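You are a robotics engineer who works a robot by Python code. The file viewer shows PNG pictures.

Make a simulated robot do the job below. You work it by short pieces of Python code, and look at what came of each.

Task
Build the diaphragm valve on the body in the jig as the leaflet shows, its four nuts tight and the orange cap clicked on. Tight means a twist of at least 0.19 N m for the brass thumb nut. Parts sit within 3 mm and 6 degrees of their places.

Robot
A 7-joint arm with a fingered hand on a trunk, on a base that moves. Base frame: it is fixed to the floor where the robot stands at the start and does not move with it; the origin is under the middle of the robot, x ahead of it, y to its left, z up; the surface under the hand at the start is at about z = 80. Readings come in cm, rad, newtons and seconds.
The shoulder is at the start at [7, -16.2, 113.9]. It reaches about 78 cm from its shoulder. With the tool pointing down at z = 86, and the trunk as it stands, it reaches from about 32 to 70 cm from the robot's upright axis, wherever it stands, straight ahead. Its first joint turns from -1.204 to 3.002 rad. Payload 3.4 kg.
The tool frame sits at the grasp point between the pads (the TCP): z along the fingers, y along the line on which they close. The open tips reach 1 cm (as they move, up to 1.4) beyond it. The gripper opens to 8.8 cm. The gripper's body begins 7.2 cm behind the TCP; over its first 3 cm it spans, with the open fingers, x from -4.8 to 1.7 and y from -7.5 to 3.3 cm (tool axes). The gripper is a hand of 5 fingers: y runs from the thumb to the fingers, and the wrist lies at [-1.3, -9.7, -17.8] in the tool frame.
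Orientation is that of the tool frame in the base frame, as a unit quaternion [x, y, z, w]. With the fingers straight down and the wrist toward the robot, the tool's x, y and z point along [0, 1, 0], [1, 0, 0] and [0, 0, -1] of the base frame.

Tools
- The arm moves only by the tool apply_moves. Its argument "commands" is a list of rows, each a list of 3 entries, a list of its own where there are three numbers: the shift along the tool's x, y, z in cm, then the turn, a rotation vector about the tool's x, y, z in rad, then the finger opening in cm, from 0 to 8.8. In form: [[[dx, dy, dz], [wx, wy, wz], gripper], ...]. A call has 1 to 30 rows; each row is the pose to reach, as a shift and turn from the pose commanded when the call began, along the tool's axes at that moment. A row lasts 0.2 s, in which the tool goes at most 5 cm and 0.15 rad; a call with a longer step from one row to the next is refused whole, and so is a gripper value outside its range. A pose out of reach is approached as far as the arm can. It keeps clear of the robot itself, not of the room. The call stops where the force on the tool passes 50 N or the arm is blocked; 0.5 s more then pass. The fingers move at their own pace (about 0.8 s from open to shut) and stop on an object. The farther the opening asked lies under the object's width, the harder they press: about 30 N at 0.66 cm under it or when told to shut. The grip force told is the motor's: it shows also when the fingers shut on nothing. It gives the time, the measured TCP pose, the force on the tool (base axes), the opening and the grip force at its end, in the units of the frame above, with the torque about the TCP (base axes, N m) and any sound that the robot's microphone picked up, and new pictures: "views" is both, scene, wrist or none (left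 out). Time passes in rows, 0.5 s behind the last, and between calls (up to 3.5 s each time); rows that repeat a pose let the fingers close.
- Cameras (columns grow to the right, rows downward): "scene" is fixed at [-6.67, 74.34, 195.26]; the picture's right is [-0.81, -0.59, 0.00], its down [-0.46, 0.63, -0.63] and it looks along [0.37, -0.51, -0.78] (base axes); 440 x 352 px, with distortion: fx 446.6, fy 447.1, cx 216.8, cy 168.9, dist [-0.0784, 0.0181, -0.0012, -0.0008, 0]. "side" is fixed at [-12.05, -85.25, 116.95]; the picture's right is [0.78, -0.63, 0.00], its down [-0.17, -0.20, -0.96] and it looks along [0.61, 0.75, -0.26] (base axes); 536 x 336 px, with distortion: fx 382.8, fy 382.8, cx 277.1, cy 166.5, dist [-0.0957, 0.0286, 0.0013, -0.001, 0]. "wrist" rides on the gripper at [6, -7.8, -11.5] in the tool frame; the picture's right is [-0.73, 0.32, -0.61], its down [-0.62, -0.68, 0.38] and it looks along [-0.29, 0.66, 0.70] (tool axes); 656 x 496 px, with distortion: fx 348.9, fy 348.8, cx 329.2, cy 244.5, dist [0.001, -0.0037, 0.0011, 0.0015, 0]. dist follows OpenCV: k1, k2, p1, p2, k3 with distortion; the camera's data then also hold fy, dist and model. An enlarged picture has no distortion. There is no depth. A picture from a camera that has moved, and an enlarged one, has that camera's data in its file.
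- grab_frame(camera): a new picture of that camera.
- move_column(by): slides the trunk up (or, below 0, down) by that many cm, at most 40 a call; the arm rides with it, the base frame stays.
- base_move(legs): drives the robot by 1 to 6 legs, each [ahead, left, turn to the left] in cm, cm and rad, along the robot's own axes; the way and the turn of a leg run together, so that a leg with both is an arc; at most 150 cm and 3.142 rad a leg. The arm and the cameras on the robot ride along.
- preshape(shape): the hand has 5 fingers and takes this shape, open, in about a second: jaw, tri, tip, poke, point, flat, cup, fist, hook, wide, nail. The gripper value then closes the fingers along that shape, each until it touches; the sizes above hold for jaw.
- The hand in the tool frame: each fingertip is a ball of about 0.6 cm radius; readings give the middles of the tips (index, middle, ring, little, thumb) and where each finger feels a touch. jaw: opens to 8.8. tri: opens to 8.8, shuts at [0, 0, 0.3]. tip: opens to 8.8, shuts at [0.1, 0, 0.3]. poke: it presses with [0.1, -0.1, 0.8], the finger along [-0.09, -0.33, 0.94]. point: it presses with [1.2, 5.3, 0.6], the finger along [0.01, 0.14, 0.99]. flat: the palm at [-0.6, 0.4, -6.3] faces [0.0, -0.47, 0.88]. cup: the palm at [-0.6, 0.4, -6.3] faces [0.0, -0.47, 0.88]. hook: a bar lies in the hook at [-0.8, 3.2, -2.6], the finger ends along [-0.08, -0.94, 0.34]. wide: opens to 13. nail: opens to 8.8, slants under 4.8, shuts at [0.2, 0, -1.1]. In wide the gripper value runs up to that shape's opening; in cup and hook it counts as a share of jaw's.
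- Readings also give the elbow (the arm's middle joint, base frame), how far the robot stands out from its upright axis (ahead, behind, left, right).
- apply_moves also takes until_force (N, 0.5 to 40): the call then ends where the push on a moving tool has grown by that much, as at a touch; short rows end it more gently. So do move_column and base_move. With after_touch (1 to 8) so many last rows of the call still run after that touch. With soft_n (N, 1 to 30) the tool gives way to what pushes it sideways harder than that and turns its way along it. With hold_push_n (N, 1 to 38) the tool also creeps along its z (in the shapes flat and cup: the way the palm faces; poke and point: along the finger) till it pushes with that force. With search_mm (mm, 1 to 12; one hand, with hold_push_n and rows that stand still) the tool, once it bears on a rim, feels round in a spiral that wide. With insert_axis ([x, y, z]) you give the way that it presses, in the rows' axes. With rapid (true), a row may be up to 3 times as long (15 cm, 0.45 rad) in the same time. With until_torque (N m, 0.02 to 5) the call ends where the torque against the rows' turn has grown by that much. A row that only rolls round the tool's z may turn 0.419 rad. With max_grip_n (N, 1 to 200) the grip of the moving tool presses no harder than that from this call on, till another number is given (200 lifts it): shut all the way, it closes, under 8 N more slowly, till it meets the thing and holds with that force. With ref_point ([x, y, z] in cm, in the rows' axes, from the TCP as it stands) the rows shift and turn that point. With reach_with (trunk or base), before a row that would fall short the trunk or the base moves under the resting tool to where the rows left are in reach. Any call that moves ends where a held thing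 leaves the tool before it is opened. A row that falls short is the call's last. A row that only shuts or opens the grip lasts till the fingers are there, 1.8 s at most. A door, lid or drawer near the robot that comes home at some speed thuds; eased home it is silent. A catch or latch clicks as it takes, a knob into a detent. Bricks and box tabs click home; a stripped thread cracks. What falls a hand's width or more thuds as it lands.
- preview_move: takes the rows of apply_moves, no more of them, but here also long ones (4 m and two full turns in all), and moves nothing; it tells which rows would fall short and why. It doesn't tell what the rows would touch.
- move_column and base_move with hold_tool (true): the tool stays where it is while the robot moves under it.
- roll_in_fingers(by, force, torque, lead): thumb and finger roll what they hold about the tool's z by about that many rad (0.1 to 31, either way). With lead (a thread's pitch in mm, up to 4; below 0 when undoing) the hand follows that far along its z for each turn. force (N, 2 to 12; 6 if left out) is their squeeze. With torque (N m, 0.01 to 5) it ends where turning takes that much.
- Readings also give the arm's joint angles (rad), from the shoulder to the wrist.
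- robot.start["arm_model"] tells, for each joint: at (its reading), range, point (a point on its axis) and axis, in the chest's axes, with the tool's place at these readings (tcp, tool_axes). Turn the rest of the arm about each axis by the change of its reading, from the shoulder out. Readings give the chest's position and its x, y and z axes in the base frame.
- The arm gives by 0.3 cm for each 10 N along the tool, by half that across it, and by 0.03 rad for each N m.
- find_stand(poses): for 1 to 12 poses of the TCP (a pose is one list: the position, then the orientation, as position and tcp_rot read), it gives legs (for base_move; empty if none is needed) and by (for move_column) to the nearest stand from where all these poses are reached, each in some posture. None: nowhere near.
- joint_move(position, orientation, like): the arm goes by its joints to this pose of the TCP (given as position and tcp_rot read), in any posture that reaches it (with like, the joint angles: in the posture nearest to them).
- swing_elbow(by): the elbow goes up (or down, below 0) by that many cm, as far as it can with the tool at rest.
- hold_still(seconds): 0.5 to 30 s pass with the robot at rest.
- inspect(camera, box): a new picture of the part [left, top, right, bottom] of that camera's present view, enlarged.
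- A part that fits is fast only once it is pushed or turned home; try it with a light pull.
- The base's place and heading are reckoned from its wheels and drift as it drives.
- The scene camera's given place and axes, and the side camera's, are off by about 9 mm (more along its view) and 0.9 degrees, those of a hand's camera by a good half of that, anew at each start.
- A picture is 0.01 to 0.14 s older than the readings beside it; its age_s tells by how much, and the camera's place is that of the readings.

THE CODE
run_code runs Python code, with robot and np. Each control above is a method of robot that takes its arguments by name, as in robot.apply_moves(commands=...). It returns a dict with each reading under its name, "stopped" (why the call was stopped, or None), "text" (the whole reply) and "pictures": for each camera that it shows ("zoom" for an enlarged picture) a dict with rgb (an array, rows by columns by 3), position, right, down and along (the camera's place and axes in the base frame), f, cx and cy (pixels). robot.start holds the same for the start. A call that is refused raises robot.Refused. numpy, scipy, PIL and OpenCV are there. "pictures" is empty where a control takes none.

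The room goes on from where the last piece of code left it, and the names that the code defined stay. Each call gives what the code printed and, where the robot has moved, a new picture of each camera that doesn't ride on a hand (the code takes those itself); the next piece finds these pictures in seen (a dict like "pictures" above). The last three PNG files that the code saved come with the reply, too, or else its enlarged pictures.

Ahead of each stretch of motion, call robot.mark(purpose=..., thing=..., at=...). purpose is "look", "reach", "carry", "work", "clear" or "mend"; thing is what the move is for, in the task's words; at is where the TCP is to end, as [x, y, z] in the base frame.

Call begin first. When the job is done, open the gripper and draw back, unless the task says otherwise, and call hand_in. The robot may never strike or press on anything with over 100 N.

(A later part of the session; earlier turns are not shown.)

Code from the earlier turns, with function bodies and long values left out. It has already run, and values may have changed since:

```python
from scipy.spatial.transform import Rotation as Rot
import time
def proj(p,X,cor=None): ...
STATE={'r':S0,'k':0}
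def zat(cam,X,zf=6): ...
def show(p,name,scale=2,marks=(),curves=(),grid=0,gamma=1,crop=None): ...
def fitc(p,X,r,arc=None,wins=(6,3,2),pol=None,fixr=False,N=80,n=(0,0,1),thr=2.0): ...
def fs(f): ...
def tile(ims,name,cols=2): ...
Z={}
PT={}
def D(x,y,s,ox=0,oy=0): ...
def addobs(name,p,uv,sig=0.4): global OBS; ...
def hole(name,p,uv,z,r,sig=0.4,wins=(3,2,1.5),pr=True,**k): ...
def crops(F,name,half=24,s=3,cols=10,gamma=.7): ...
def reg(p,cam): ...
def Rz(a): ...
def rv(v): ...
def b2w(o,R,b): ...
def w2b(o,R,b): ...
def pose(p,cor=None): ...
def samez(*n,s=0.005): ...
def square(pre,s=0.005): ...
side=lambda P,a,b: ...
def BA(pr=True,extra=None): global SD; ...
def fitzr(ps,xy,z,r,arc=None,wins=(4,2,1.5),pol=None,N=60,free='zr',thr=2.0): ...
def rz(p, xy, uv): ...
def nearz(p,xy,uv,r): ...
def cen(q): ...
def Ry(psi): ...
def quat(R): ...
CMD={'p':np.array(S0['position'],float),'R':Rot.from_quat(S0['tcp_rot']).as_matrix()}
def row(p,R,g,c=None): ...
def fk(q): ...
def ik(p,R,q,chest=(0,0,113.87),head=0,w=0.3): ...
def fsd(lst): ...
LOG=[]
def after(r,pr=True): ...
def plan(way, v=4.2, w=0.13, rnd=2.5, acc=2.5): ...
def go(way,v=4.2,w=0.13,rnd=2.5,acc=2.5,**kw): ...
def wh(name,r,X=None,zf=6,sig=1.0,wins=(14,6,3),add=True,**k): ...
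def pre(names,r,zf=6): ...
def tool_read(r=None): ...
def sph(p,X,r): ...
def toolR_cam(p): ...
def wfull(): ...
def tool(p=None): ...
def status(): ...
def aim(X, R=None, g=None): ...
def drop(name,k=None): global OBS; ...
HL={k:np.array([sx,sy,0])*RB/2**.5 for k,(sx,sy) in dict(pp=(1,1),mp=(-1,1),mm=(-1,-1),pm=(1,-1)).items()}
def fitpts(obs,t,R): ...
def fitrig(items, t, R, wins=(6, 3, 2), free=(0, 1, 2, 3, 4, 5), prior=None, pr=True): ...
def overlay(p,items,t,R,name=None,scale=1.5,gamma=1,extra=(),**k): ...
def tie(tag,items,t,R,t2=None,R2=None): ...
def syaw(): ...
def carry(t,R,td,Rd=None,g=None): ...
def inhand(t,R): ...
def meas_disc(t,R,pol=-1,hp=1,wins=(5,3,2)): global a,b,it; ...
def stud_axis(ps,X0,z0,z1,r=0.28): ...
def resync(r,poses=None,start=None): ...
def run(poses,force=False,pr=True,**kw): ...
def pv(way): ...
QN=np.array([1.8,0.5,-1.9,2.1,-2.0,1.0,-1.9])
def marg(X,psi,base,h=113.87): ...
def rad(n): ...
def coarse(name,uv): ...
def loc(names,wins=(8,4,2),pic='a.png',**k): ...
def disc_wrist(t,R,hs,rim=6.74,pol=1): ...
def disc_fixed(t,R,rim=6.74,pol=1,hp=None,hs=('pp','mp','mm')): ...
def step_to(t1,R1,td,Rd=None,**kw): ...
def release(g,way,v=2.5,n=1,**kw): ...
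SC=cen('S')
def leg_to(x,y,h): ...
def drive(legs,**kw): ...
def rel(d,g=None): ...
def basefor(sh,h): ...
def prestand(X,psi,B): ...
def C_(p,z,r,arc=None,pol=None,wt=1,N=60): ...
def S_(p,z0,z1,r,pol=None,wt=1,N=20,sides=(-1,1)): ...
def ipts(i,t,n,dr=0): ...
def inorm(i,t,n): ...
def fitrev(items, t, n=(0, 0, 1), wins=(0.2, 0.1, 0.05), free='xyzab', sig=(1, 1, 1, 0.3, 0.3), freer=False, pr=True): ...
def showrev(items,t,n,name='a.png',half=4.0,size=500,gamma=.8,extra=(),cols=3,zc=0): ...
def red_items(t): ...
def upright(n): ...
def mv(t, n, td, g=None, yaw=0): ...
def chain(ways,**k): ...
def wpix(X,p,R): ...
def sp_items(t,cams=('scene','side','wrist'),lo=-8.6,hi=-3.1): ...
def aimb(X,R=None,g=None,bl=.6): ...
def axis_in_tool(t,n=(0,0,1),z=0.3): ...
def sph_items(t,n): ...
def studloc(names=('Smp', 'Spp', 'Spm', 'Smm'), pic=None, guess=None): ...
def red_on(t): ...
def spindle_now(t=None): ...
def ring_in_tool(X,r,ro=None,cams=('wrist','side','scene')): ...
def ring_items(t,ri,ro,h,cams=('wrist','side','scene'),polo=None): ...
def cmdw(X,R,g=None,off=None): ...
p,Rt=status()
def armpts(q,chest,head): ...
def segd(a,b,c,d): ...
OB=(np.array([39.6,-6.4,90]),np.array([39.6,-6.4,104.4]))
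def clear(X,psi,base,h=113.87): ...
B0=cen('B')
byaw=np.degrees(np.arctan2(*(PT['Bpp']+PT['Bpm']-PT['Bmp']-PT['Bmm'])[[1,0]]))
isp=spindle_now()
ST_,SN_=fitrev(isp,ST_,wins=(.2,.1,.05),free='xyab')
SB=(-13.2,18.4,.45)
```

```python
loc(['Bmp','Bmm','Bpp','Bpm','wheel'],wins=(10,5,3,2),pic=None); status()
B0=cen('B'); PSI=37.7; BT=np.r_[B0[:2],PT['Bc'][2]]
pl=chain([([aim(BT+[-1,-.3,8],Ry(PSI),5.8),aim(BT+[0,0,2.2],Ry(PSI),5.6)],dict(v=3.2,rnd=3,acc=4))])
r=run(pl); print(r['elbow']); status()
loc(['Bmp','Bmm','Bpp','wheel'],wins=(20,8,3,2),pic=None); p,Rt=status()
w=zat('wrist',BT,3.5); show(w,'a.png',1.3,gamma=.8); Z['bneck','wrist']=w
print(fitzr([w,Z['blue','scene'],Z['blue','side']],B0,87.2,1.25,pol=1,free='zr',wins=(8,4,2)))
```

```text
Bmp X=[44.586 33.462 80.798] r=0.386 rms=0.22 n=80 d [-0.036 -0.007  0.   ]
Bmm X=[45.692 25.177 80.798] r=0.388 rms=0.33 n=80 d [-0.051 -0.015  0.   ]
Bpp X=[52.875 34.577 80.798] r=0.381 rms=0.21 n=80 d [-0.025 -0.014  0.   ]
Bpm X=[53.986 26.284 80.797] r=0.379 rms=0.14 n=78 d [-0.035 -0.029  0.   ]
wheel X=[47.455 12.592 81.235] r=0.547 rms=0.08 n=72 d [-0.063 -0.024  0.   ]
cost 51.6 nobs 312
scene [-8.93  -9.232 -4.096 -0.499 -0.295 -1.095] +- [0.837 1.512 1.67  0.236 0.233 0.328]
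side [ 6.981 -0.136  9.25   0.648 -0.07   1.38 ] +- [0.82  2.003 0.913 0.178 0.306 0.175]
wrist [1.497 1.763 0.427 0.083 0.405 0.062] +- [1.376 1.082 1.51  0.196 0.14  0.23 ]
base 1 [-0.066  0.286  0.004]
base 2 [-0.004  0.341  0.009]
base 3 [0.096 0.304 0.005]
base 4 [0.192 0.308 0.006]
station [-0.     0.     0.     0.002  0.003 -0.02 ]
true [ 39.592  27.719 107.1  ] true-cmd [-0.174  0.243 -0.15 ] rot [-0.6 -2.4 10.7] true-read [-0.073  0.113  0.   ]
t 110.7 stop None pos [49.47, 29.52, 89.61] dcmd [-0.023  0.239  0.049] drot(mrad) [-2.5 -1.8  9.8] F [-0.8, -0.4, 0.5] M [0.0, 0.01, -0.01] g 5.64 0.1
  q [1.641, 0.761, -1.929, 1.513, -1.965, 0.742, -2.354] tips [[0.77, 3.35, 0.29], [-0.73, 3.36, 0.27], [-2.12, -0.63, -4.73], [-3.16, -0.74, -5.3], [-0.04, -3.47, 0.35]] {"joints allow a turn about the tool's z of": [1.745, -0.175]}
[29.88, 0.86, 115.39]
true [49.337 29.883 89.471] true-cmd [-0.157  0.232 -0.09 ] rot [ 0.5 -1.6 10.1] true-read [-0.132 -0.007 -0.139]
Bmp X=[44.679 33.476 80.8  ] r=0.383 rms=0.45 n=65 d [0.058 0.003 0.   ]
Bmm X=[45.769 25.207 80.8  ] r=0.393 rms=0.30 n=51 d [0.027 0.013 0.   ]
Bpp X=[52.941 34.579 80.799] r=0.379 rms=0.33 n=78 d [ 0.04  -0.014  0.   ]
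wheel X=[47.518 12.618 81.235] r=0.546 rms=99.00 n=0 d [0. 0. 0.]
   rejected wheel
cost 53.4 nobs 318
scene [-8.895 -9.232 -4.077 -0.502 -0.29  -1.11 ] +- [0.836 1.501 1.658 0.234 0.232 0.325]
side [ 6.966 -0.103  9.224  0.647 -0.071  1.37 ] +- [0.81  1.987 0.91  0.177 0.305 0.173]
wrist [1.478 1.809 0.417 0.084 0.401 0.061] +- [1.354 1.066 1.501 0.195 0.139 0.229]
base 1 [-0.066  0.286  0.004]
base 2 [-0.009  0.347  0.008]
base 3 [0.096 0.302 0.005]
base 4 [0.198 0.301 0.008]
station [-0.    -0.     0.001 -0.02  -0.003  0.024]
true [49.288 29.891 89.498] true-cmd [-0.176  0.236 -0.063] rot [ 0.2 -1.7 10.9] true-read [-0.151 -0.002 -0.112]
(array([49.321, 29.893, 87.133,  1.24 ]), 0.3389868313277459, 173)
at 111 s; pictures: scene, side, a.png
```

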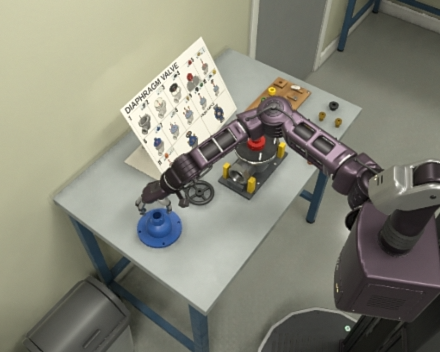

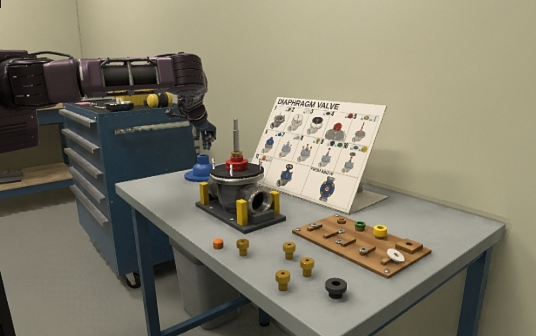

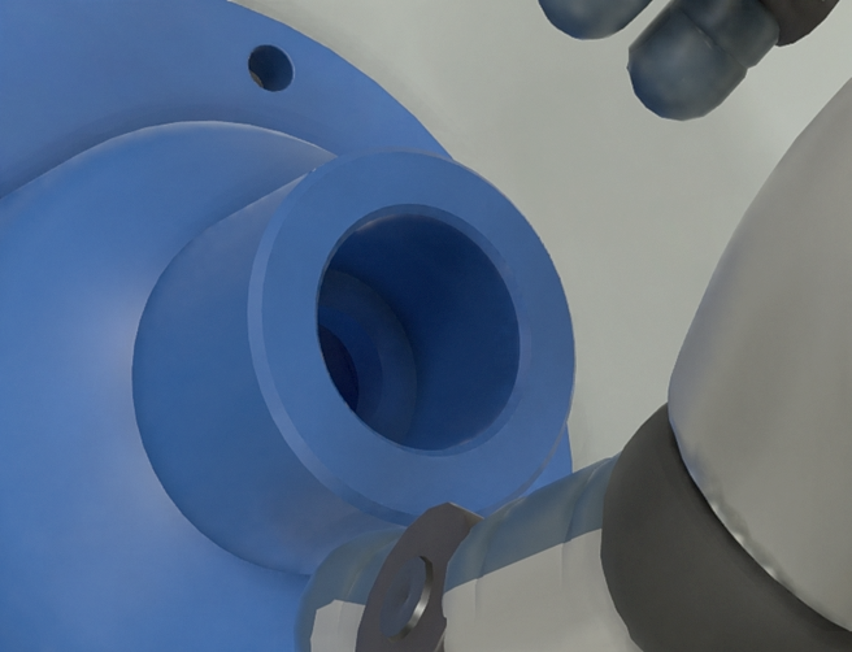

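```python
T=np.r_[B0[:2],86.72]-0.03*Ry(PSI)[:,1]
r=go([aim(T,Ry(PSI),5.0)],v=.9,acc=2.5); status()
loc(['Bmp','Bpp'],wins=(20,8,3,2),pic=None); p,Rt=status(); e=Rt.T@(np.r_[cen('B')[:2],87.22]-p); print(e)
c=rel([e[0],e[1]-.0,0]) if np.hypot(e[0],e[1])>.1 else rel([0,0,0])
r=run([(c[0],c[1],4.4),(c[0],c[1],0),(c[0],c[1],0),(c[0],c[1],0),(c[0],c[1],0),(c[0],c[1],0)],max_grip_n=14); status()
tile([show(zat('scene',T-[0,0,2],6),None,1.5,gamma=.8),show(zat('wrist',T,3),None,1.1,gamma=.7)],'a.png')
```

```text
t 112.1 stop None pos [49.47, 29.54, 86.88] dcmd [-0.032  0.275  0.097] drot(mrad) [-1.6 -0.8 11.3] F [0.8, 0.0, -0.3] M [0.01, -0.01, 0.0] g 5.05 0.0
  q [1.58, 0.745, -1.936, 1.478, -2.016, 0.695, -2.33] tips [[0.7, 3.1, 0.29], [-0.72, 3.13, 0.28], [-2.07, -0.59, -4.55], [-3.16, -0.74, -5.3], [-0.01, -3.18, 0.23]] {"joints allow a turn about the tool's z of": [1.745, -0.175]}
true [49.34  29.93  86.684] true-cmd [-0.133  0.291 -0.098] rot [ 1.1 -1.7 12.1] true-read [-0.099  0.017 -0.196]
Bmp X=[44.591 33.483 80.797] r=0.383 rms=0.41 n=60 d [-0.035  0.006  0.   ]
Bpp X=[52.843 34.602 80.796] r=0.378 rms=0.31 n=75 d [-0.063  0.005  0.   ]
cost 53.7 nobs 322
scene [-8.881 -9.231 -4.111 -0.506 -0.284 -1.124] +- [0.835 1.498 1.654 0.233 0.232 0.323]
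side [ 6.933 -0.12   9.207  0.651 -0.071  1.361] +- [0.807 1.982 0.909 0.177 0.305 0.172]
wrist [1.477 1.803 0.383 0.084 0.398 0.062] +- [1.347 1.062 1.498 0.195 0.139 0.229]
base 1 [-0.067  0.287  0.004]
base 2 [-0.007  0.35   0.008]
base 3 [0.096 0.301 0.005]
base 4 [0.202 0.298 0.008]
station [ 0.    -0.    -0.     0.01  -0.011  0.043]
true [49.36  29.917 86.73 ] true-cmd [-0.12   0.283 -0.052] rot [ 1.1 -1.9 11.9] true-read [-0.086  0.008 -0.15 ]
[ 0.009 -0.035 -0.49 ]
t 114.2 stop None pos [49.45, 29.55, 86.88] dcmd [-0.052  0.285  0.097] drot(mrad) [-1.6 -0.8 11.3] F [-1.0, 0.5, 0.1] M [0.01, 0.01, 0.0] g 3.28 10.3
  q [1.58, 0.745, -1.936, 1.478, -2.014, 0.696, -2.332] tips [[0.68, 2.19, 0.28], [-0.74, 2.11, 0.29], [-2.06, -0.59, -5.26], [-3.0, -0.73, -5.67], [-0.04, -2.31, 0.22]] {'mean force': [-0.01, 0.28, 0.16], 'touch': [[0.55, 1.92, 0.29], [-0.67, 1.77, 0.24], None, None, [0.0, -1.87, 0.36]], "joints allow a turn about the tool's z of": [1.745, -0.175]}
true [49.328 29.94  86.697] true-cmd [-0.152  0.305 -0.086] rot [ 0.8 -0.9 12.5] true-read [-0.098  0.021 -0.183]
at 114 s; pictures: scene, side, a.png
```

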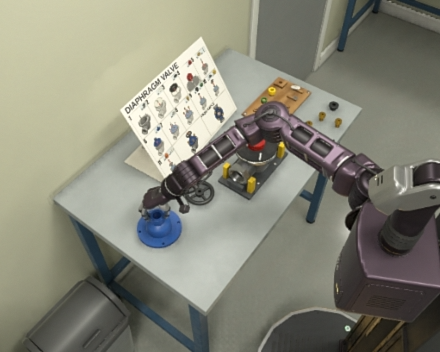

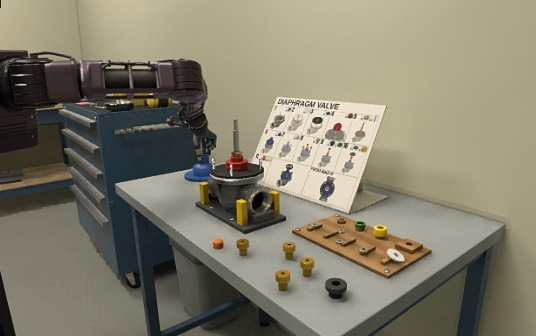

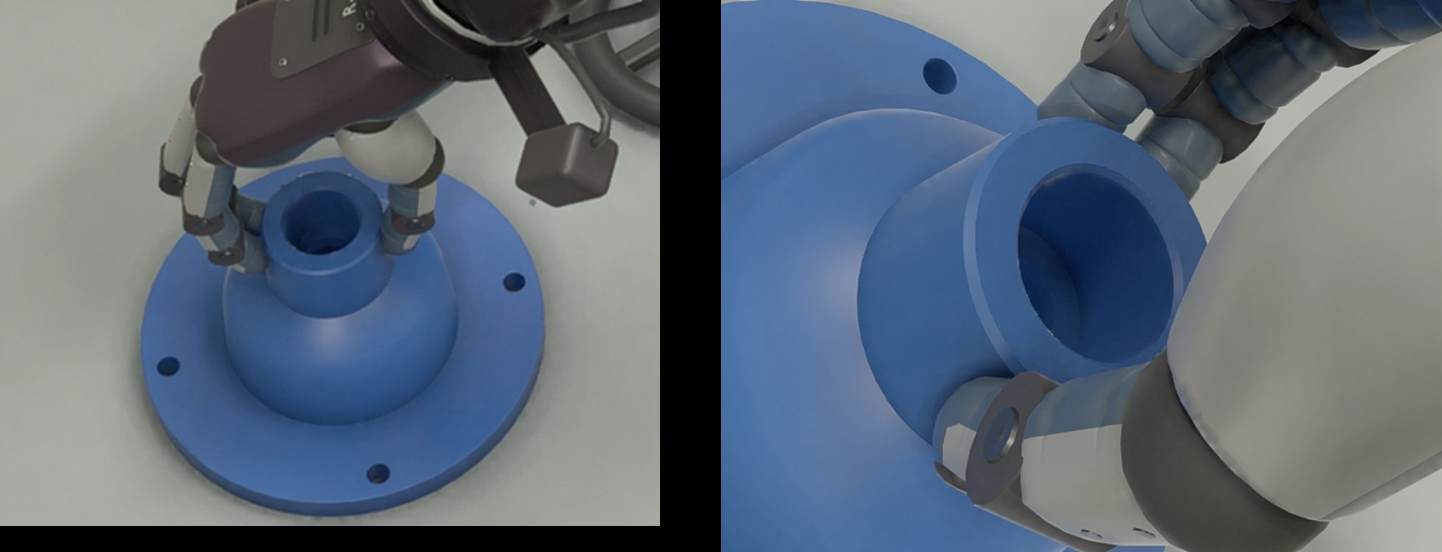

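```python
robot.mark(purpose='carry',thing='blue bonnet',at=[SC[0],SC[1],98.5])
r=go([(CMD['p']+[0,0,2.0],CMD['R'],0)],v=.7,acc=2); p,Rt=status()
def blue_items(t,R,cams=('scene','wrist'),hs=('mp','mm','pp'),hw=('mp','mm','pp')):
    it=[]
    if 'scene' in cams:
        a=zat('scene',t+[0,0,1],6); it+=[(a,HL[k],.372,None,1,1,30) for k in hs]+[(a,(0,0,-.88),6.72,[(-70,70)],[1,0,-1] if 0 else None,1,60),(a,(0,0,6.33),1.24,'far',1,.5,30)]
    if 'side' in cams:
        b=zat('side',t+[0,0,1],6); it+=[(b,(0,0,-.88),6.72,[(-75,75)],[1,.5,-.3],1,80)]
    if 'wrist' in cams:
        it+=[(zat('wrist',t+R@HL[k],6),HL[k],.378,None,1,1,50) for k in hw]+[(zat('wrist',t+R@[0,0,6.4],4),(0,0,6.33),1.24,'far',1,.5,40)]
    return it
t=np.r_[cen('B')[:2],82.75]; R=Rz(np.radians(byaw)); it=blue_items(t,R); t1,R1=fitrig(it,t,R,wins=(8,5,3,2,2))
def show_rig(it,t,R,name='a.png',cols=3,gamma=.8):
    ps=[]
    for i in it:
        if not any(i[0] is q for q in ps): ps.append(i[0])
    tile([overlay(q,it,t,R,scale=520/q['rgb'].shape[1],gamma=gamma) for q in ps],name,cols)
show_rig(it,t1,R1); IH=inhand(t1,R1); print(IH[0])
```

```text
t 115.3 stop None pos [49.23, 29.51, 88.79] dcmd [-0.272  0.245  0.007] drot(mrad) [-1.6 -0.8 11.3] F [0.2, 0.5, -5.5] M [0.03, 0.02, -0.01] g 3.09 13.9
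  q [1.621, 0.763, -1.923, 1.515, -1.986, 0.737, -2.344] tips [[0.79, 2.23, 0.31], [-0.63, 2.1, 0.32], [-2.17, -0.41, -5.51], [-3.13, -0.44, -5.96], [0.06, -2.32, 0.24]] {'touch': [[0.47, 1.84, 0.26], [-0.7, 1.81, 0.42], None, None, [0.0, -1.89, 0.31]], "joints allow a turn about the tool's z of": [1.745, -0.175]}
true [49.271 29.675 88.819] true-cmd [-0.209  0.04   0.037] rot [-0.7 -0.1 10.7] true-read [ 0.065 -0.203  0.029]
fit [49.168 29.789 82.784] rot deg [-1.049 -0.018  6.69 ] sc30/30:0.09 sc25/30:0.07 sc30/30:0.09 sc55/60:0.68 sc23/30:0.54 wr2/50:0.84 wr2/50:0.30 wr2/50:1.19 wr5/40:1.04
[ 0.151 -0.001  6.035]
at 115 s; pictures: scene, side, a.png
```

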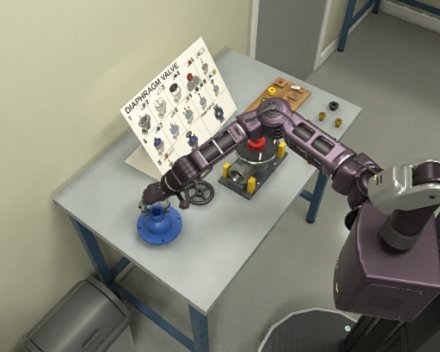

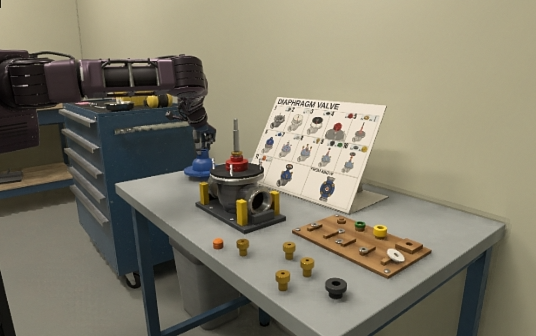

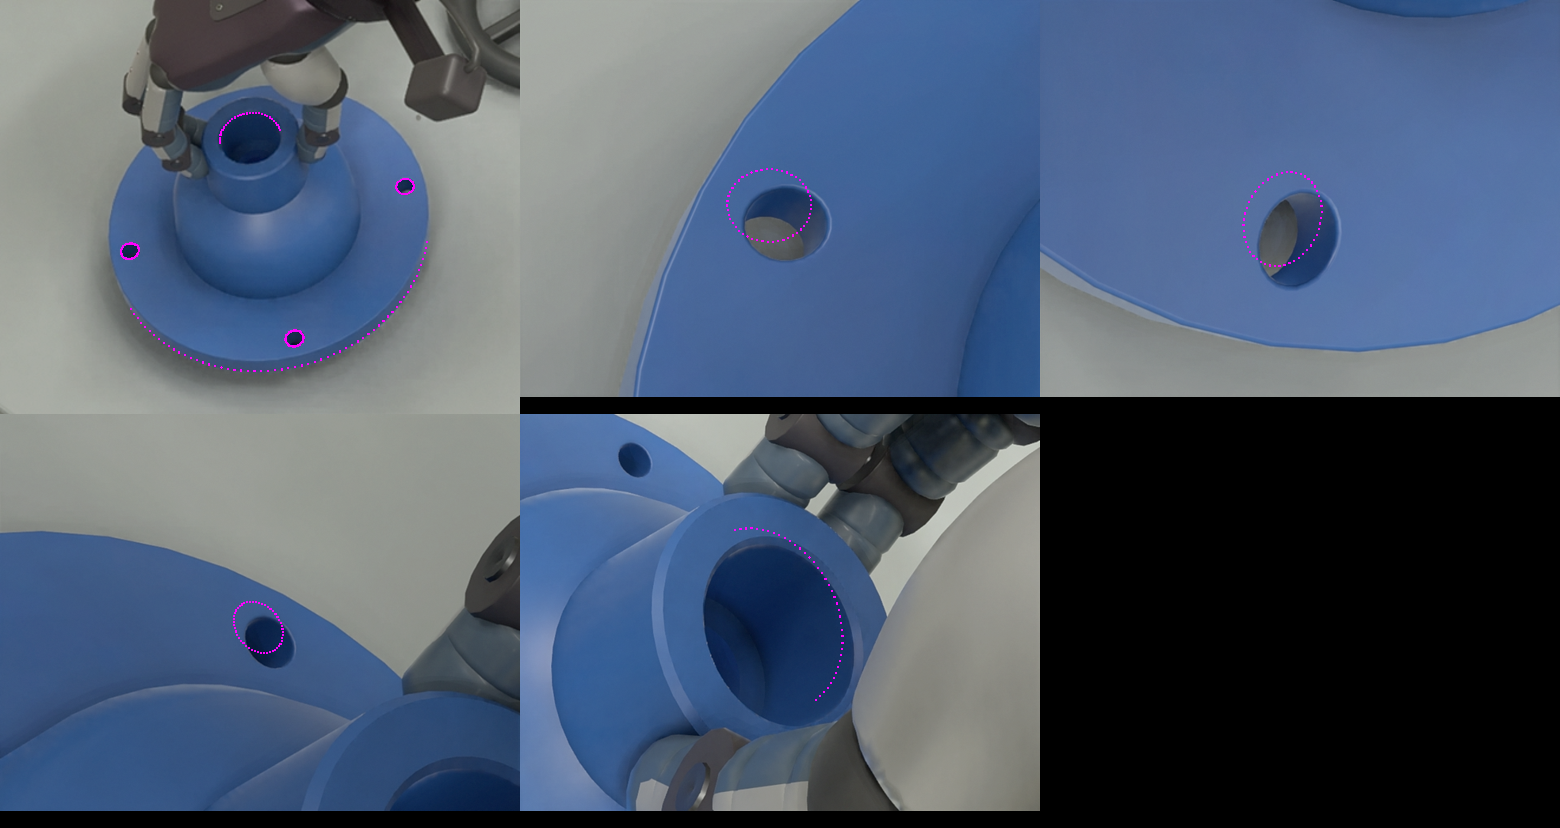

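```python
iw=[i for i in it if i[0]['cam']=='wrist']; t2,R2=fitrig(iw,t1+[.1,-.22,0],R1,wins=(12,8,4,2,2)); IH=inhand(t2,R2); print(IH[0])
B2=(-14.4,-7.6,.29)
v,Rv=prestand([SC[0]-.3,SC[1]+1.0,113.3],30.9,B2); print(v)
r=go([(CMD['p']+[-1,0,6],CMD['R'],0),(v,Rv,0)],v=3.2,rnd=4,acc=3.5); status()
r=drive([leg_to(*B2)]); p,Rt=status()
a=zat('scene',SC+[0,0,10],4); b=zat('side',SC+[0,0,10],4)
tile([show(a,None,1.5),show(b,None,1.5)],'a.png'); show(wfull(),'b.png',1.3,marks=[proj(wfull(),PT[k]) for k in ('Spp','Smp','Smm','Spm','wheel')])
```

```text
fit [49.252 29.55  82.775] rot deg [-0.958  0.042  6.698] wr22/50:1.07 wr35/50:0.47 wr49/50:0.09 wr36/40:0.09
[-0.089 -0.08   6.045]
[ 39.445  29.882 113.3  ]
t 118.1 stop None pos [39.43, 30.27, 113.21] dcmd [-0.015  0.388 -0.09 ] drot(mrad) [ 1.8 -0.9 14.8] F [-1.1, -0.5, -5.4] M [0.03, 0.0, 0.01] g 3.05 14.2
  q [2.142, 0.812, -1.761, 1.815, -1.585, 1.222, -2.356] tips [[0.79, 2.23, 0.31], [-0.66, 2.11, 0.42], [-2.17, -0.41, -5.51], [-3.13, -0.44, -5.96], [0.06, -2.32, 0.24]] {'touch': [[0.56, 1.84, 0.25], [-0.71, 1.81, 0.38], None, None, [-0.01, -1.89, 0.39]], "joints allow a turn about the tool's z of": [1.396, -0.349]}
true [ 39.344  30.656 113.202] true-cmd [-0.075  0.481 -0.098] rot [ 1.5  0.4 12.7] true-read [-0.056  0.094 -0.008]
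t 119.9 stop None pos [39.55, -5.62, 113.24] dcmd [-0.1   0.13 -0.15] drot(mrad) [ 3.5 -2.  13. ] F [0.7, -1.2, -5.0] M [0.04, 0.01, 0.02] g 3.05 13.9
  q [2.14, 0.806, -1.763, 1.815, -1.588, 1.223, -2.353] tips [[0.79, 2.23, 0.31], [-0.66, 2.11, 0.42], [-2.17, -0.41, -5.51], [-3.13, -0.44, -5.96], [-0.09, -2.37, 0.2]] {'touch': [[0.49, 1.78, 0.31], [-0.71, 1.78, 0.43], None, None, [-0.04, -1.85, 0.31]]}
[-14.67, -8.27, 0.289] [-14.15, -8.58, 114.41] [21.87, -35.04, 126.59]
true [ 39.682  -5.384 113.138] true-cmd [-0.213  0.071 -0.252] rot [ 2.4 -0.6 11.5] true-read [-0.112 -0.058 -0.102]
at 120 s; pictures: scene, side, a.png, b.png
```

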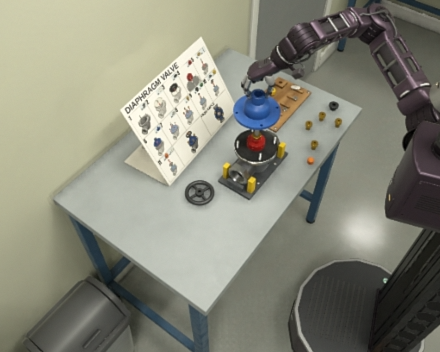

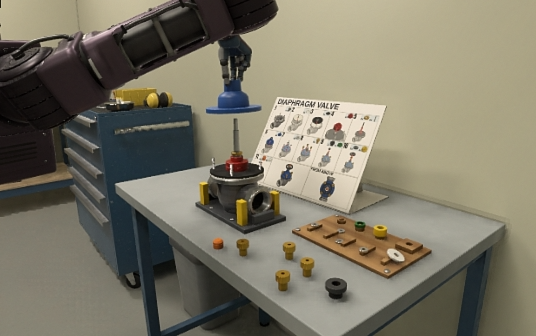

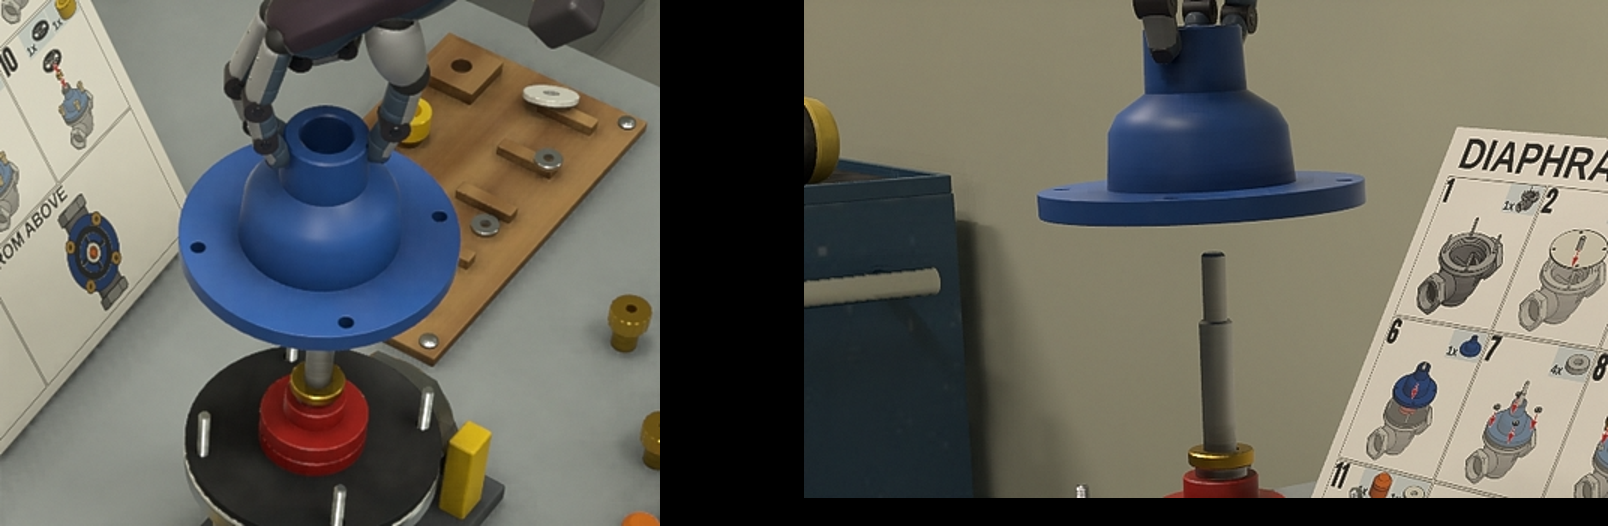

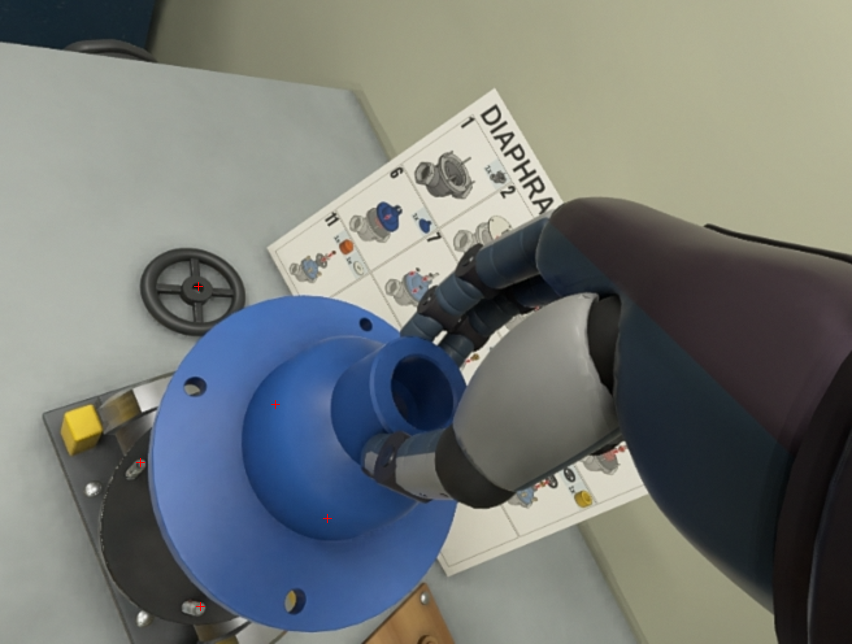

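```python
loc(['wheel'],wins=(15,6,3,2),pic=None); studloc(('Smp','Smm')); p,Rt=status()
t,R=p+Rt@IH[0],Rt@IH[1]; print(t,np.degrees(Rot.from_matrix(R).as_rotvec()))
def blue_fixed(t,R):
    a=zat('scene',t+[0,0,1],6); b=zat('side',t+[0,0,1],6)
    return [(a,HL[k],.372,None,1,1,30) for k in ('mp','mm','pp')]+[(a,(0,0,6.33),1.24,'far',1,.5,30),(b,(0,0,-.88),6.72,[(-80,80)],[1,.5,-.3],1,80),(b,(0,0,-.05),6.73,[(85,135),(-135,-85)],[1,.5,-.3],1,60)]
it=blue_fixed(t,R); t1,R1=fitrig(it,t,R,wins=(6,4,3,2))
iw=blue_items(t,R,cams=('wrist',)); t2,R2=fitrig(iw,t,R,wins=(6,4,3,2))
show_rig(it+iw,t1,R1); SC=cen('S'); print(SC,np.degrees(syaw()),ST_)
```

```text
wheel X=[47.447 12.437 81.227] r=0.544 rms=0.10 n=61 d [-0.078 -0.186  0.   ]
cost 54.0 nobs 324
scene [-8.881 -9.226 -4.105 -0.505 -0.284 -1.124] +- [0.835 1.498 1.654 0.233 0.232 0.323]
side [ 6.935 -0.113  9.21   0.65  -0.07   1.36 ] +- [0.807 1.982 0.909 0.177 0.305 0.172]
wrist [1.485 1.805 0.393 0.083 0.398 0.062] +- [1.347 1.061 1.498 0.195 0.139 0.229]
base 1 [-0.068  0.286  0.004]
base 2 [-0.008  0.348  0.008]
base 3 [0.095 0.299 0.005]
base 4 [0.201 0.296 0.008]
base 5 [0.189 0.523 0.001]
station [ 0.    -0.     0.     0.002  0.005  0.003]
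shift -0.075 0.125 5.7
Smp X=[35.238 -2.08  94.423] r=0.200 rms=0.27 n=61 [-0.075  0.117  0.   ] 
Smm X=[ 35.242 -10.443  94.423] r=0.200 rms=0.39 n=29 [-0.08   0.115  0.   ] rejected
station [ 0.    -0.     0.     0.002  0.004  0.041]
true [ 39.71   -5.249 113.184] true-cmd [-0.208  0.076 -0.206] rot [ 2.9 -1.  11.5] true-read [-0.107 -0.053 -0.056]
[ 39.695  -5.35  107.139] [-0.751 -0.064  0.944]
fit [ 39.784  -5.504 107.045] rot deg [-1.341 -1.143  1.251] sc30/30:0.15 sc13/30:1.22 sc30/30:0.16 sc24/30:0.47 si67/80:0.32 si47/60:0.64
fit [ 39.768  -5.52  107.081] rot deg [-2.017 -0.648  0.562] wr22/50:1.02 wr24/50:0.64 wr50/50:0.12 wr38/40:0.15
[39.494 -6.374 94.426] 0.05954941781425466 [ 39.636  -6.461 104.345]
at 120 s; pictures: a.png
```

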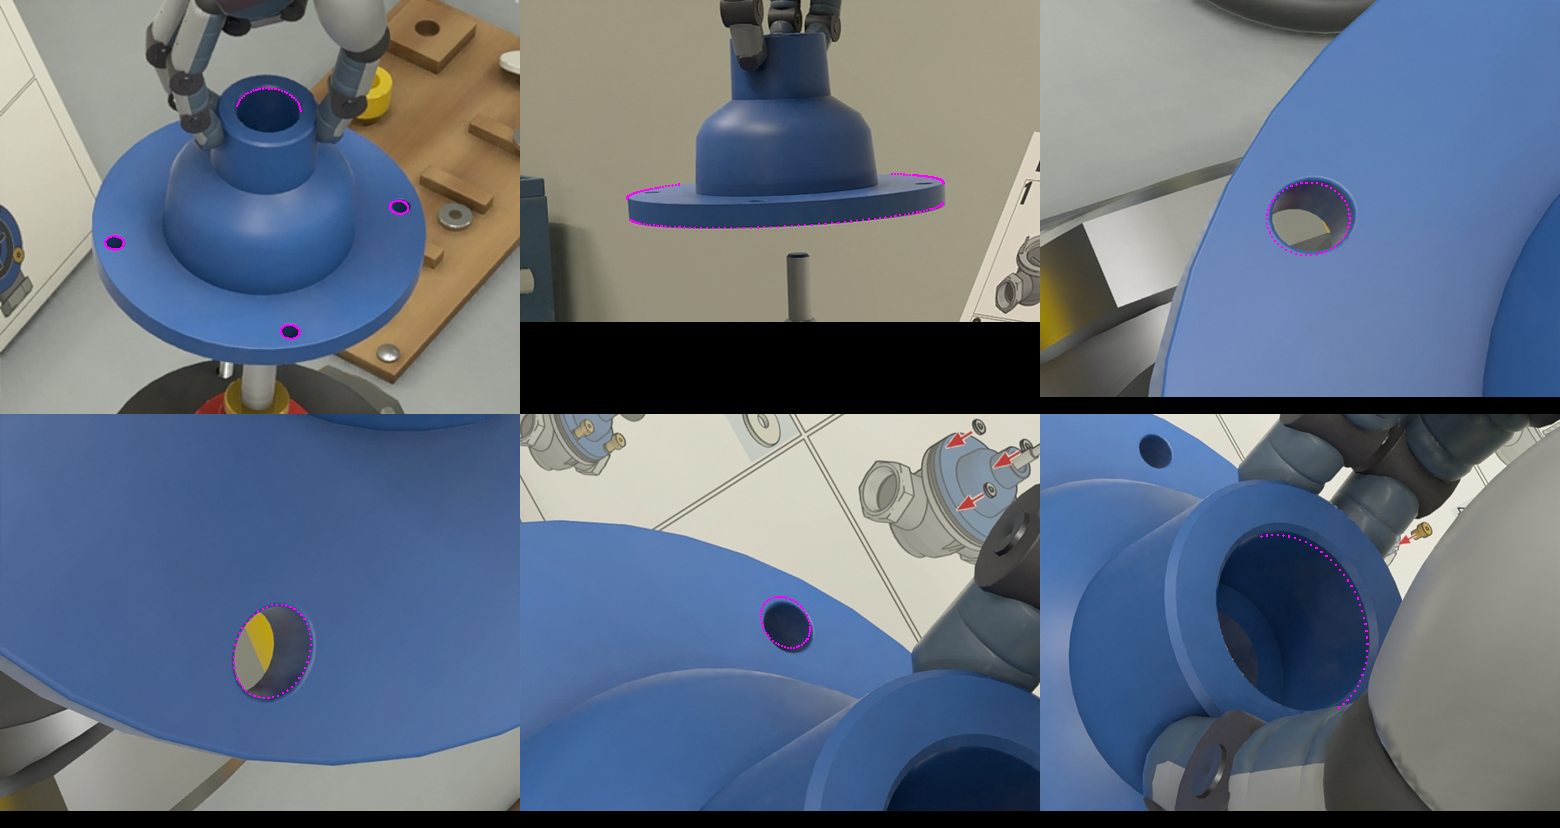

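```python
B0=cen('B')
print('bottom',fitzr([Z['blue','side']],B0,79.92,6.72,arc=[(-80,10)],pol=[1,.5,-.3],free='z'),fitzr([Z['blue','scene']],B0,79.92,6.72,arc=[(-60,60)],pol=[1,.5,-.3],free='z'),'top far',fitzr([Z['blue','scene']],B0,80.75,6.72,arc=[(100,150),(210,260)],pol=[1,.5,-.3],free='r'))
print('bore',fitzr([Z['blue','scene'],Z['bneck','wrist']],B0,87.13,1.24,arc='far',pol=1,free='zr'),B0)
def blue_meas(t,R,wrist=False):
    a=zat('scene',t+[0,0,1],6); b=zat('side',t+[0,0,1],6); ob=[]
    for q,ks,sg in ((a,('mp','mm','pp'),.2),):
        for k in ks:
            f=fitc(q,t+R@HL[k],.372,wins=(4,2.5,1.5),pol=1,fixr=True,n=R[:,2]); ob.append((q,HL[k],f['uv'],sg))
    t,R,res=fitpts(ob+[(b,np.zeros(3),proj(b,t),1.),(b,np.array([0,0,6.]),proj(b,t+6*R[:,2]),2.),(a,np.array([0,0,6.]),proj(a,t+6*R[:,2]),2.)],t,R)
    it=[(a,HL[k],.372,None,1,1,30) for k in ('mp','mm','pp')]+[(a,(0,0,6.33),1.24,'far',1,.7,30),(a,(0,0,-.88),6.72,[(-60,60)],[1,.5,-.3],.5,40),(b,(0,0,-.88),6.72,[(-80,80)],[1,.5,-.3],.7,80),(b,(0,0,-.05),6.73,[(85,135),(-135,-85)],[1,.5,-.3],.7,60)]
    t,R=fitrig(it,t,R,wins=(3,2,2,2)); return t,R,it
t1,R1,it=blue_meas((t1+t2)/2,R2); show_rig(it,t1,R1,cols=2)
```

```text
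bottom (array([49.323, 29.893, 79.84 ,  6.72 ]), 0.10243061707635251, 58) (array([49.323, 29.893, 79.781,  6.72 ]), 0.0950735555925386, 60) top far (array([49.323, 29.893, 80.75 ,  6.765]), 0.10053540427522045, 60)
bore (array([49.323, 29.893, 87.119,  1.243]), 0.200166775759958, 96) [49.323 29.893 80.794]
fit [ 39.789  -5.497 107.05 ] rot deg [-1.355 -1.1    1.218] sc30/30:0.10 sc11/30:1.15 sc30/30:0.22 sc25/30:0.39 sc28/40:0.88 si68/80:0.34 si48/60:0.64
at 120 s; pictures: a.png
```

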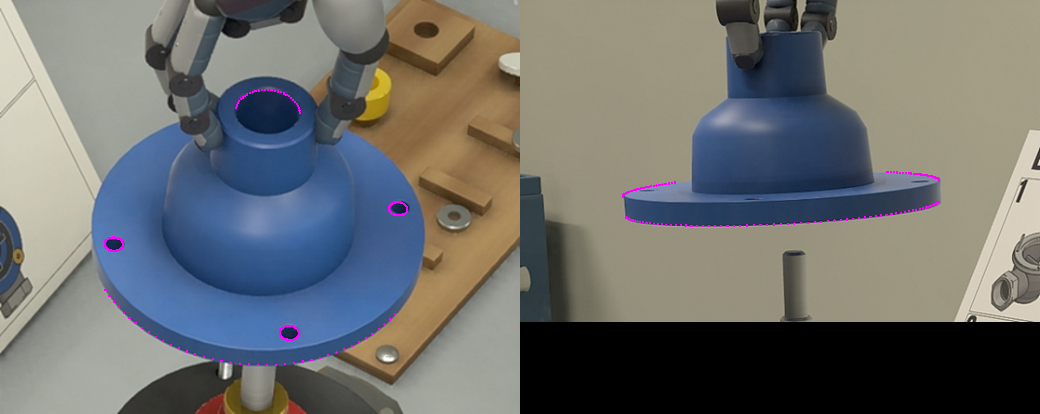

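```python
print(side(PT,'Bpp','Bmm')/2,side(PT,'Spp','Smm')/2)
RB=side(PT,'Bpp','Bmm')/2
for k,(sx,sy) in dict(pp=(1,1),mp=(-1,1),mm=(-1,-1),pm=(1,-1)).items(): HL[k][:]=np.array([sx,sy,0])*RB/2**.5
def blue_meas(t,R,wins=(3,2,2,2),pre=True):
    a=zat('scene',t+[0,0,1],6); b=zat('side',t+[0,0,1],6); ob=[]
    if pre:
        for k in ('mp','mm','pp'):
            f=fitc(a,t+R@HL[k],.372,wins=(5,3,1.5),pol=1,fixr=True,n=R[:,2]); ob.append((a,HL[k],f['uv'],.2))
        t,R,res=fitpts(ob+[(b,np.zeros(3),proj(b,t),2.),(b,np.array([0,0,6.]),proj(b,t+6*R[:,2]),3.),(a,np.array([0,0,6.]),proj(a,t+6*R[:,2]),3.)],t,R)
    it=[(a,HL[k],.372,None,1,1,30) for k in ('mp','mm','pp')]+[(a,(0,0,6.325),1.243,'far',1,.7,30),(a,(0,0,-.96),6.755,[(-60,60)],[1,.5,-.3],.5,40),(b,(0,0,-.96),6.755,[(-80,80)],[1,.5,-.3],.7,80),(b,(0,0,-.03),6.755,[(85,135),(-135,-85)],[1,.5,-.3],.7,60)]
    t,R=fitrig(it,t,R,wins=wins); return t,R,it
t1,R1,it=blue_meas(t2,R2); show_rig(it,t1,R1,cols=2)
```

```text
5.90780785630018 5.9111008301498424
fit [ 39.775  -5.527 107.073] rot deg [-1.837 -0.75   0.892] sc30/30:0.10 sc30/30:0.14 sc30/30:0.09 sc27/30:0.24 sc36/40:0.40 si80/80:0.10 si56/60:0.22
at 120 s; pictures: a.png
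```

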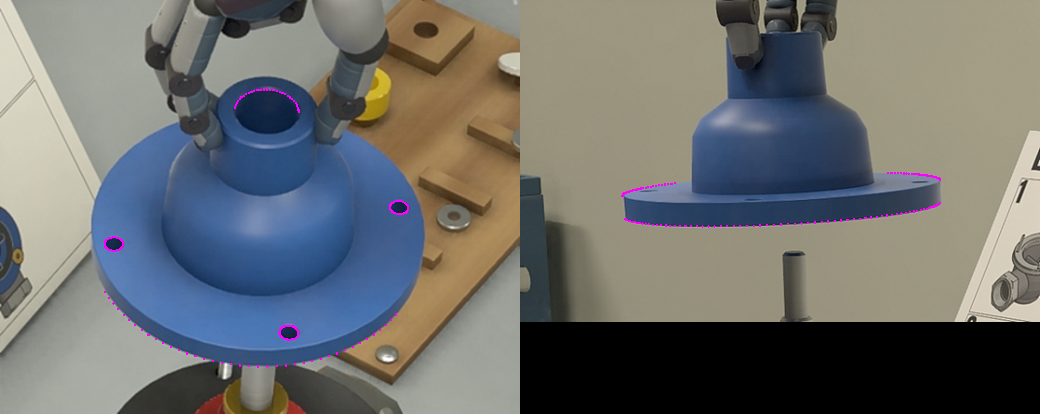

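```python
isp=spindle_now(); ST_,SN_=fitrev([isp[2],isp[3],S_(isp[0]['p'],-8.0,-6.0,.68,None,N=20)],ST_,SN_,wins=(.12,.08,.05),free='xyab',sig=(.1,.1,1,.003,.003))
Rd=Rz(syaw()); AX=np.array([39.61,-6.46])
c1=carry(t1,R1,np.r_[AX,105.8],Rd); c2=carry(t1,R1,np.r_[AX,101.4],Rd)
r=run(chain([([c1,c2],dict(v=1.0,acc=2.5,rnd=.5))])); status()
t1,R1,it=blue_meas(np.r_[AX,101.4],Rd); show_rig(it,t1,R1,cols=2)
print('bore - spindle top',t1+3.5*R1[:,2]-ST_)
```

```text
rev [ 39.625  -6.442 104.345] tilt deg [0.07 0.17] sis48/60:0.18 sis15/28:0.08 scs37/40:0.48 
t 121.9 stop None pos [39.36, -6.49, 107.61] dcmd [-0.2    0.388 -0.113] drot(mrad) [1.9 2.2 8.7] F [0.2, 0.9, -5.7] M [0.01, 0.01, -0.04] g 3.04 14.4
  q [2.037, 0.899, -1.796, 1.932, -1.71, 1.127, -2.269] tips [[0.79, 2.23, 0.31], [-0.66, 2.11, 0.42], [-2.17, -0.41, -5.51], [-3.13, -0.44, -5.96], [-0.09, -2.37, 0.2]] {'touch': [[0.53, 1.82, 0.29], [-0.65, 1.78, 0.44], None, None, [-0.05, -1.9, 0.26]], "joints allow a turn about the tool's z of": [1.571, -0.349]}
true [ 39.726  -5.978 107.644] true-cmd [-0.11   0.476 -0.079] rot [0.1 0.6 9.9] true-read [0.092 0.089 0.034]
fit [ 39.526  -6.09  101.357] rot deg [ 1.312  1.006 -0.208] sc30/30:0.05 sc30/30:0.20 sc30/30:0.08 sc27/30:0.23 sc11/40:1.11 si80/80:0.08 si60/60:0.15
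bore - spindle top [-0.037  0.272  0.51 ]
at 122 s; pictures: scene, side, a.png
```

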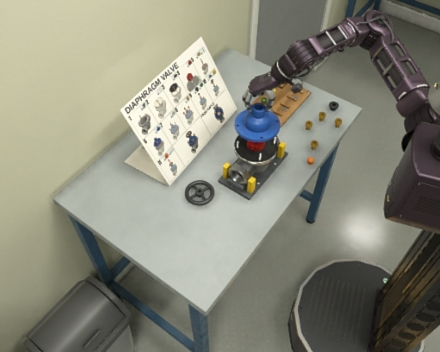

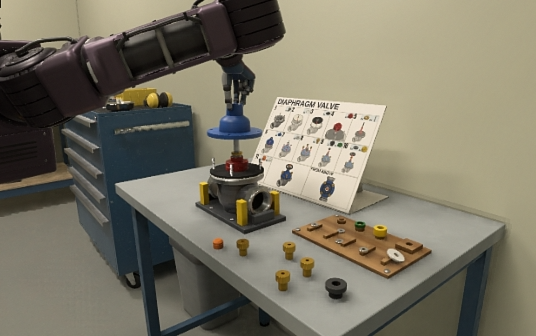

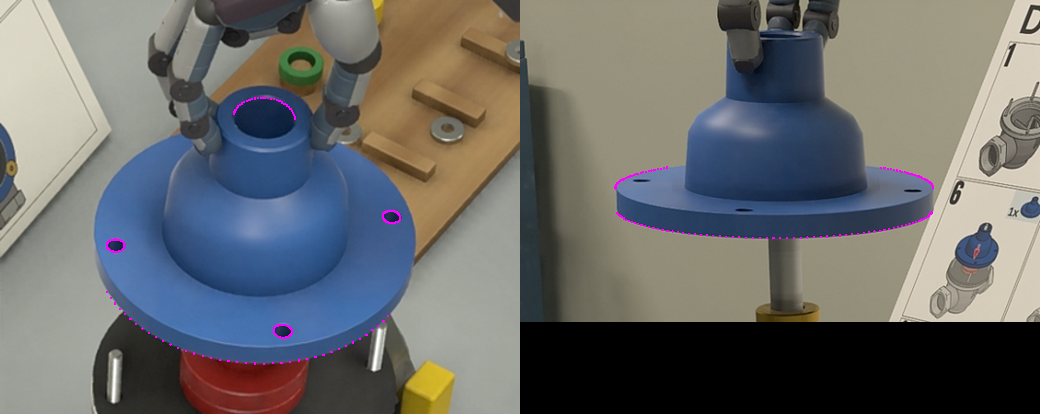

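```python
KEY='fingertips at the last pose, as now bent (base frame)'
def truecmd(N=10,L=12):
    rng=np.random.default_rng(1); tips=np.array(STATE['r']['fingertips']); A=[];Bv=[]
    for i in range(N*3):
        d=rng.uniform(-1,1,3)*np.array([L,L,L/2])*(1 if i%3 else .02)
        r=robot.preview_move(commands=[[d.tolist(),[0,0,0],float(CMD['g'])]])
        if KEY not in r or 'every row' not in r['text']: continue
        A.append(d+tips.mean(0)); Bv.append(np.mean(r[KEY],0))
    A=np.array(A);Bv=np.array(Bv); R=Rot.align_vectors(Bv-Bv.mean(0),A-A.mean(0))[0].as_matrix(); p=(Bv-A@R.T).mean(0)
    return p,R,np.std(Bv-A@R.T-p),len(A)
t0=time.time(); p_,R_,s_,n_=truecmd(); print(time.time()-t0,p_-CMD['p'],Rot.from_matrix(R_@CMD['R'].T).as_rotvec()*1e3,s_,n_)
print('read-cmd',np.array(STATE['r']['position'])-p_)
```

```text
4.166258335113525 [-0.165  0.343 -0.229] [-0.002 -2.642 11.483] 0.009879976196365785 30
read-cmd [-0.034  0.045  0.116]
at 122 s; pictures: scene, side
```

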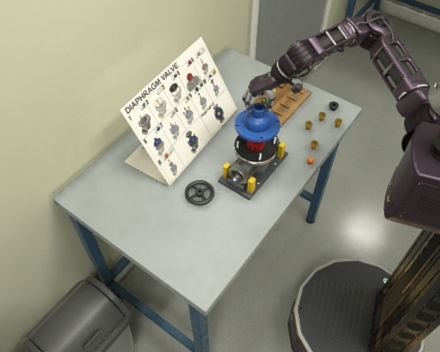

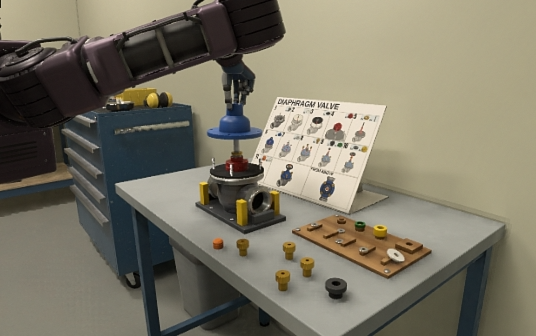

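```python
def sync(pr=True):
    p_,R_,s_,n_=truecmd(6,10)
    if pr: print('sync',p_-CMD['p'],np.round(Rot.from_matrix(R_@CMD['R'].T).as_rotvec()*1e3,1),round(s_,3),n_)
    if n_>=8 and s_<.05: CMD['p'],CMD['R']=p_,R_
CMD['p'],CMD['R']=p_,R_; status()
c1=carry(t1,R1,np.r_[AX+[0,.05],101.1],Rd); c2=carry(t1,R1,np.r_[AX+[0,.05],98.6],Rd)
r=run(chain([[c1],([c2],dict(v=.5,acc=2))]),until_force=3.5); sync(); status()
t1,R1,it=blue_meas(np.r_[AX,98.6],Rd); show_rig(it,t1,R1,cols=2)
print('bore - spindle',t1+3.5*R1[:,2]-ST_)
```

```text
true [ 39.726  -5.978 107.644] true-cmd [0.058 0.135 0.15 ] rot [ 0.1  3.2 -1.6] true-read [0.092 0.089 0.034]
t 123.8 stop None pos [39.5, -6.79, 104.7] dcmd [ 0.135 -0.08  -0.035] drot(mrad) [-3.9  4.   1.3] F [-1.0, 0.3, -4.7] M [0.01, 0.01, -0.03] g 3.04 13.8
  q [1.984, 0.904, -1.824, 1.969, -1.806, 1.1, -2.236] tips [[0.79, 2.23, 0.31], [-0.66, 2.11, 0.42], [-2.17, -0.41, -5.51], [-3.13, -0.44, -5.96], [-0.09, -2.37, 0.2]] {'touch': [[0.54, 1.84, 0.38], [-0.74, 1.78, 0.31], None, None, [-0.03, -1.85, 0.26]], "joints allow a turn about the tool's z of": [1.571, -0.349]}
sync [ 0.006 -0.005 -0.001] [ 0.1  1.  -0. ] 0.011 18
true [ 39.712  -6.282 104.621] true-cmd [ 0.064  0.011 -0.114] rot [-4.4  1.9  1.5] true-read [-0.065  0.085 -0.079]
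fit [39.704 -6.394 98.43 ] rot deg [0.241 0.287 0.206] sc30/30:0.09 sc30/30:0.20 sc30/30:0.09 sc30/30:0.16 sc4/40:1.20 si75/80:0.21 si59/60:0.27
bore - spindle [ 0.097  0.033 -2.415]
at 124 s; pictures: scene, side, a.png
```

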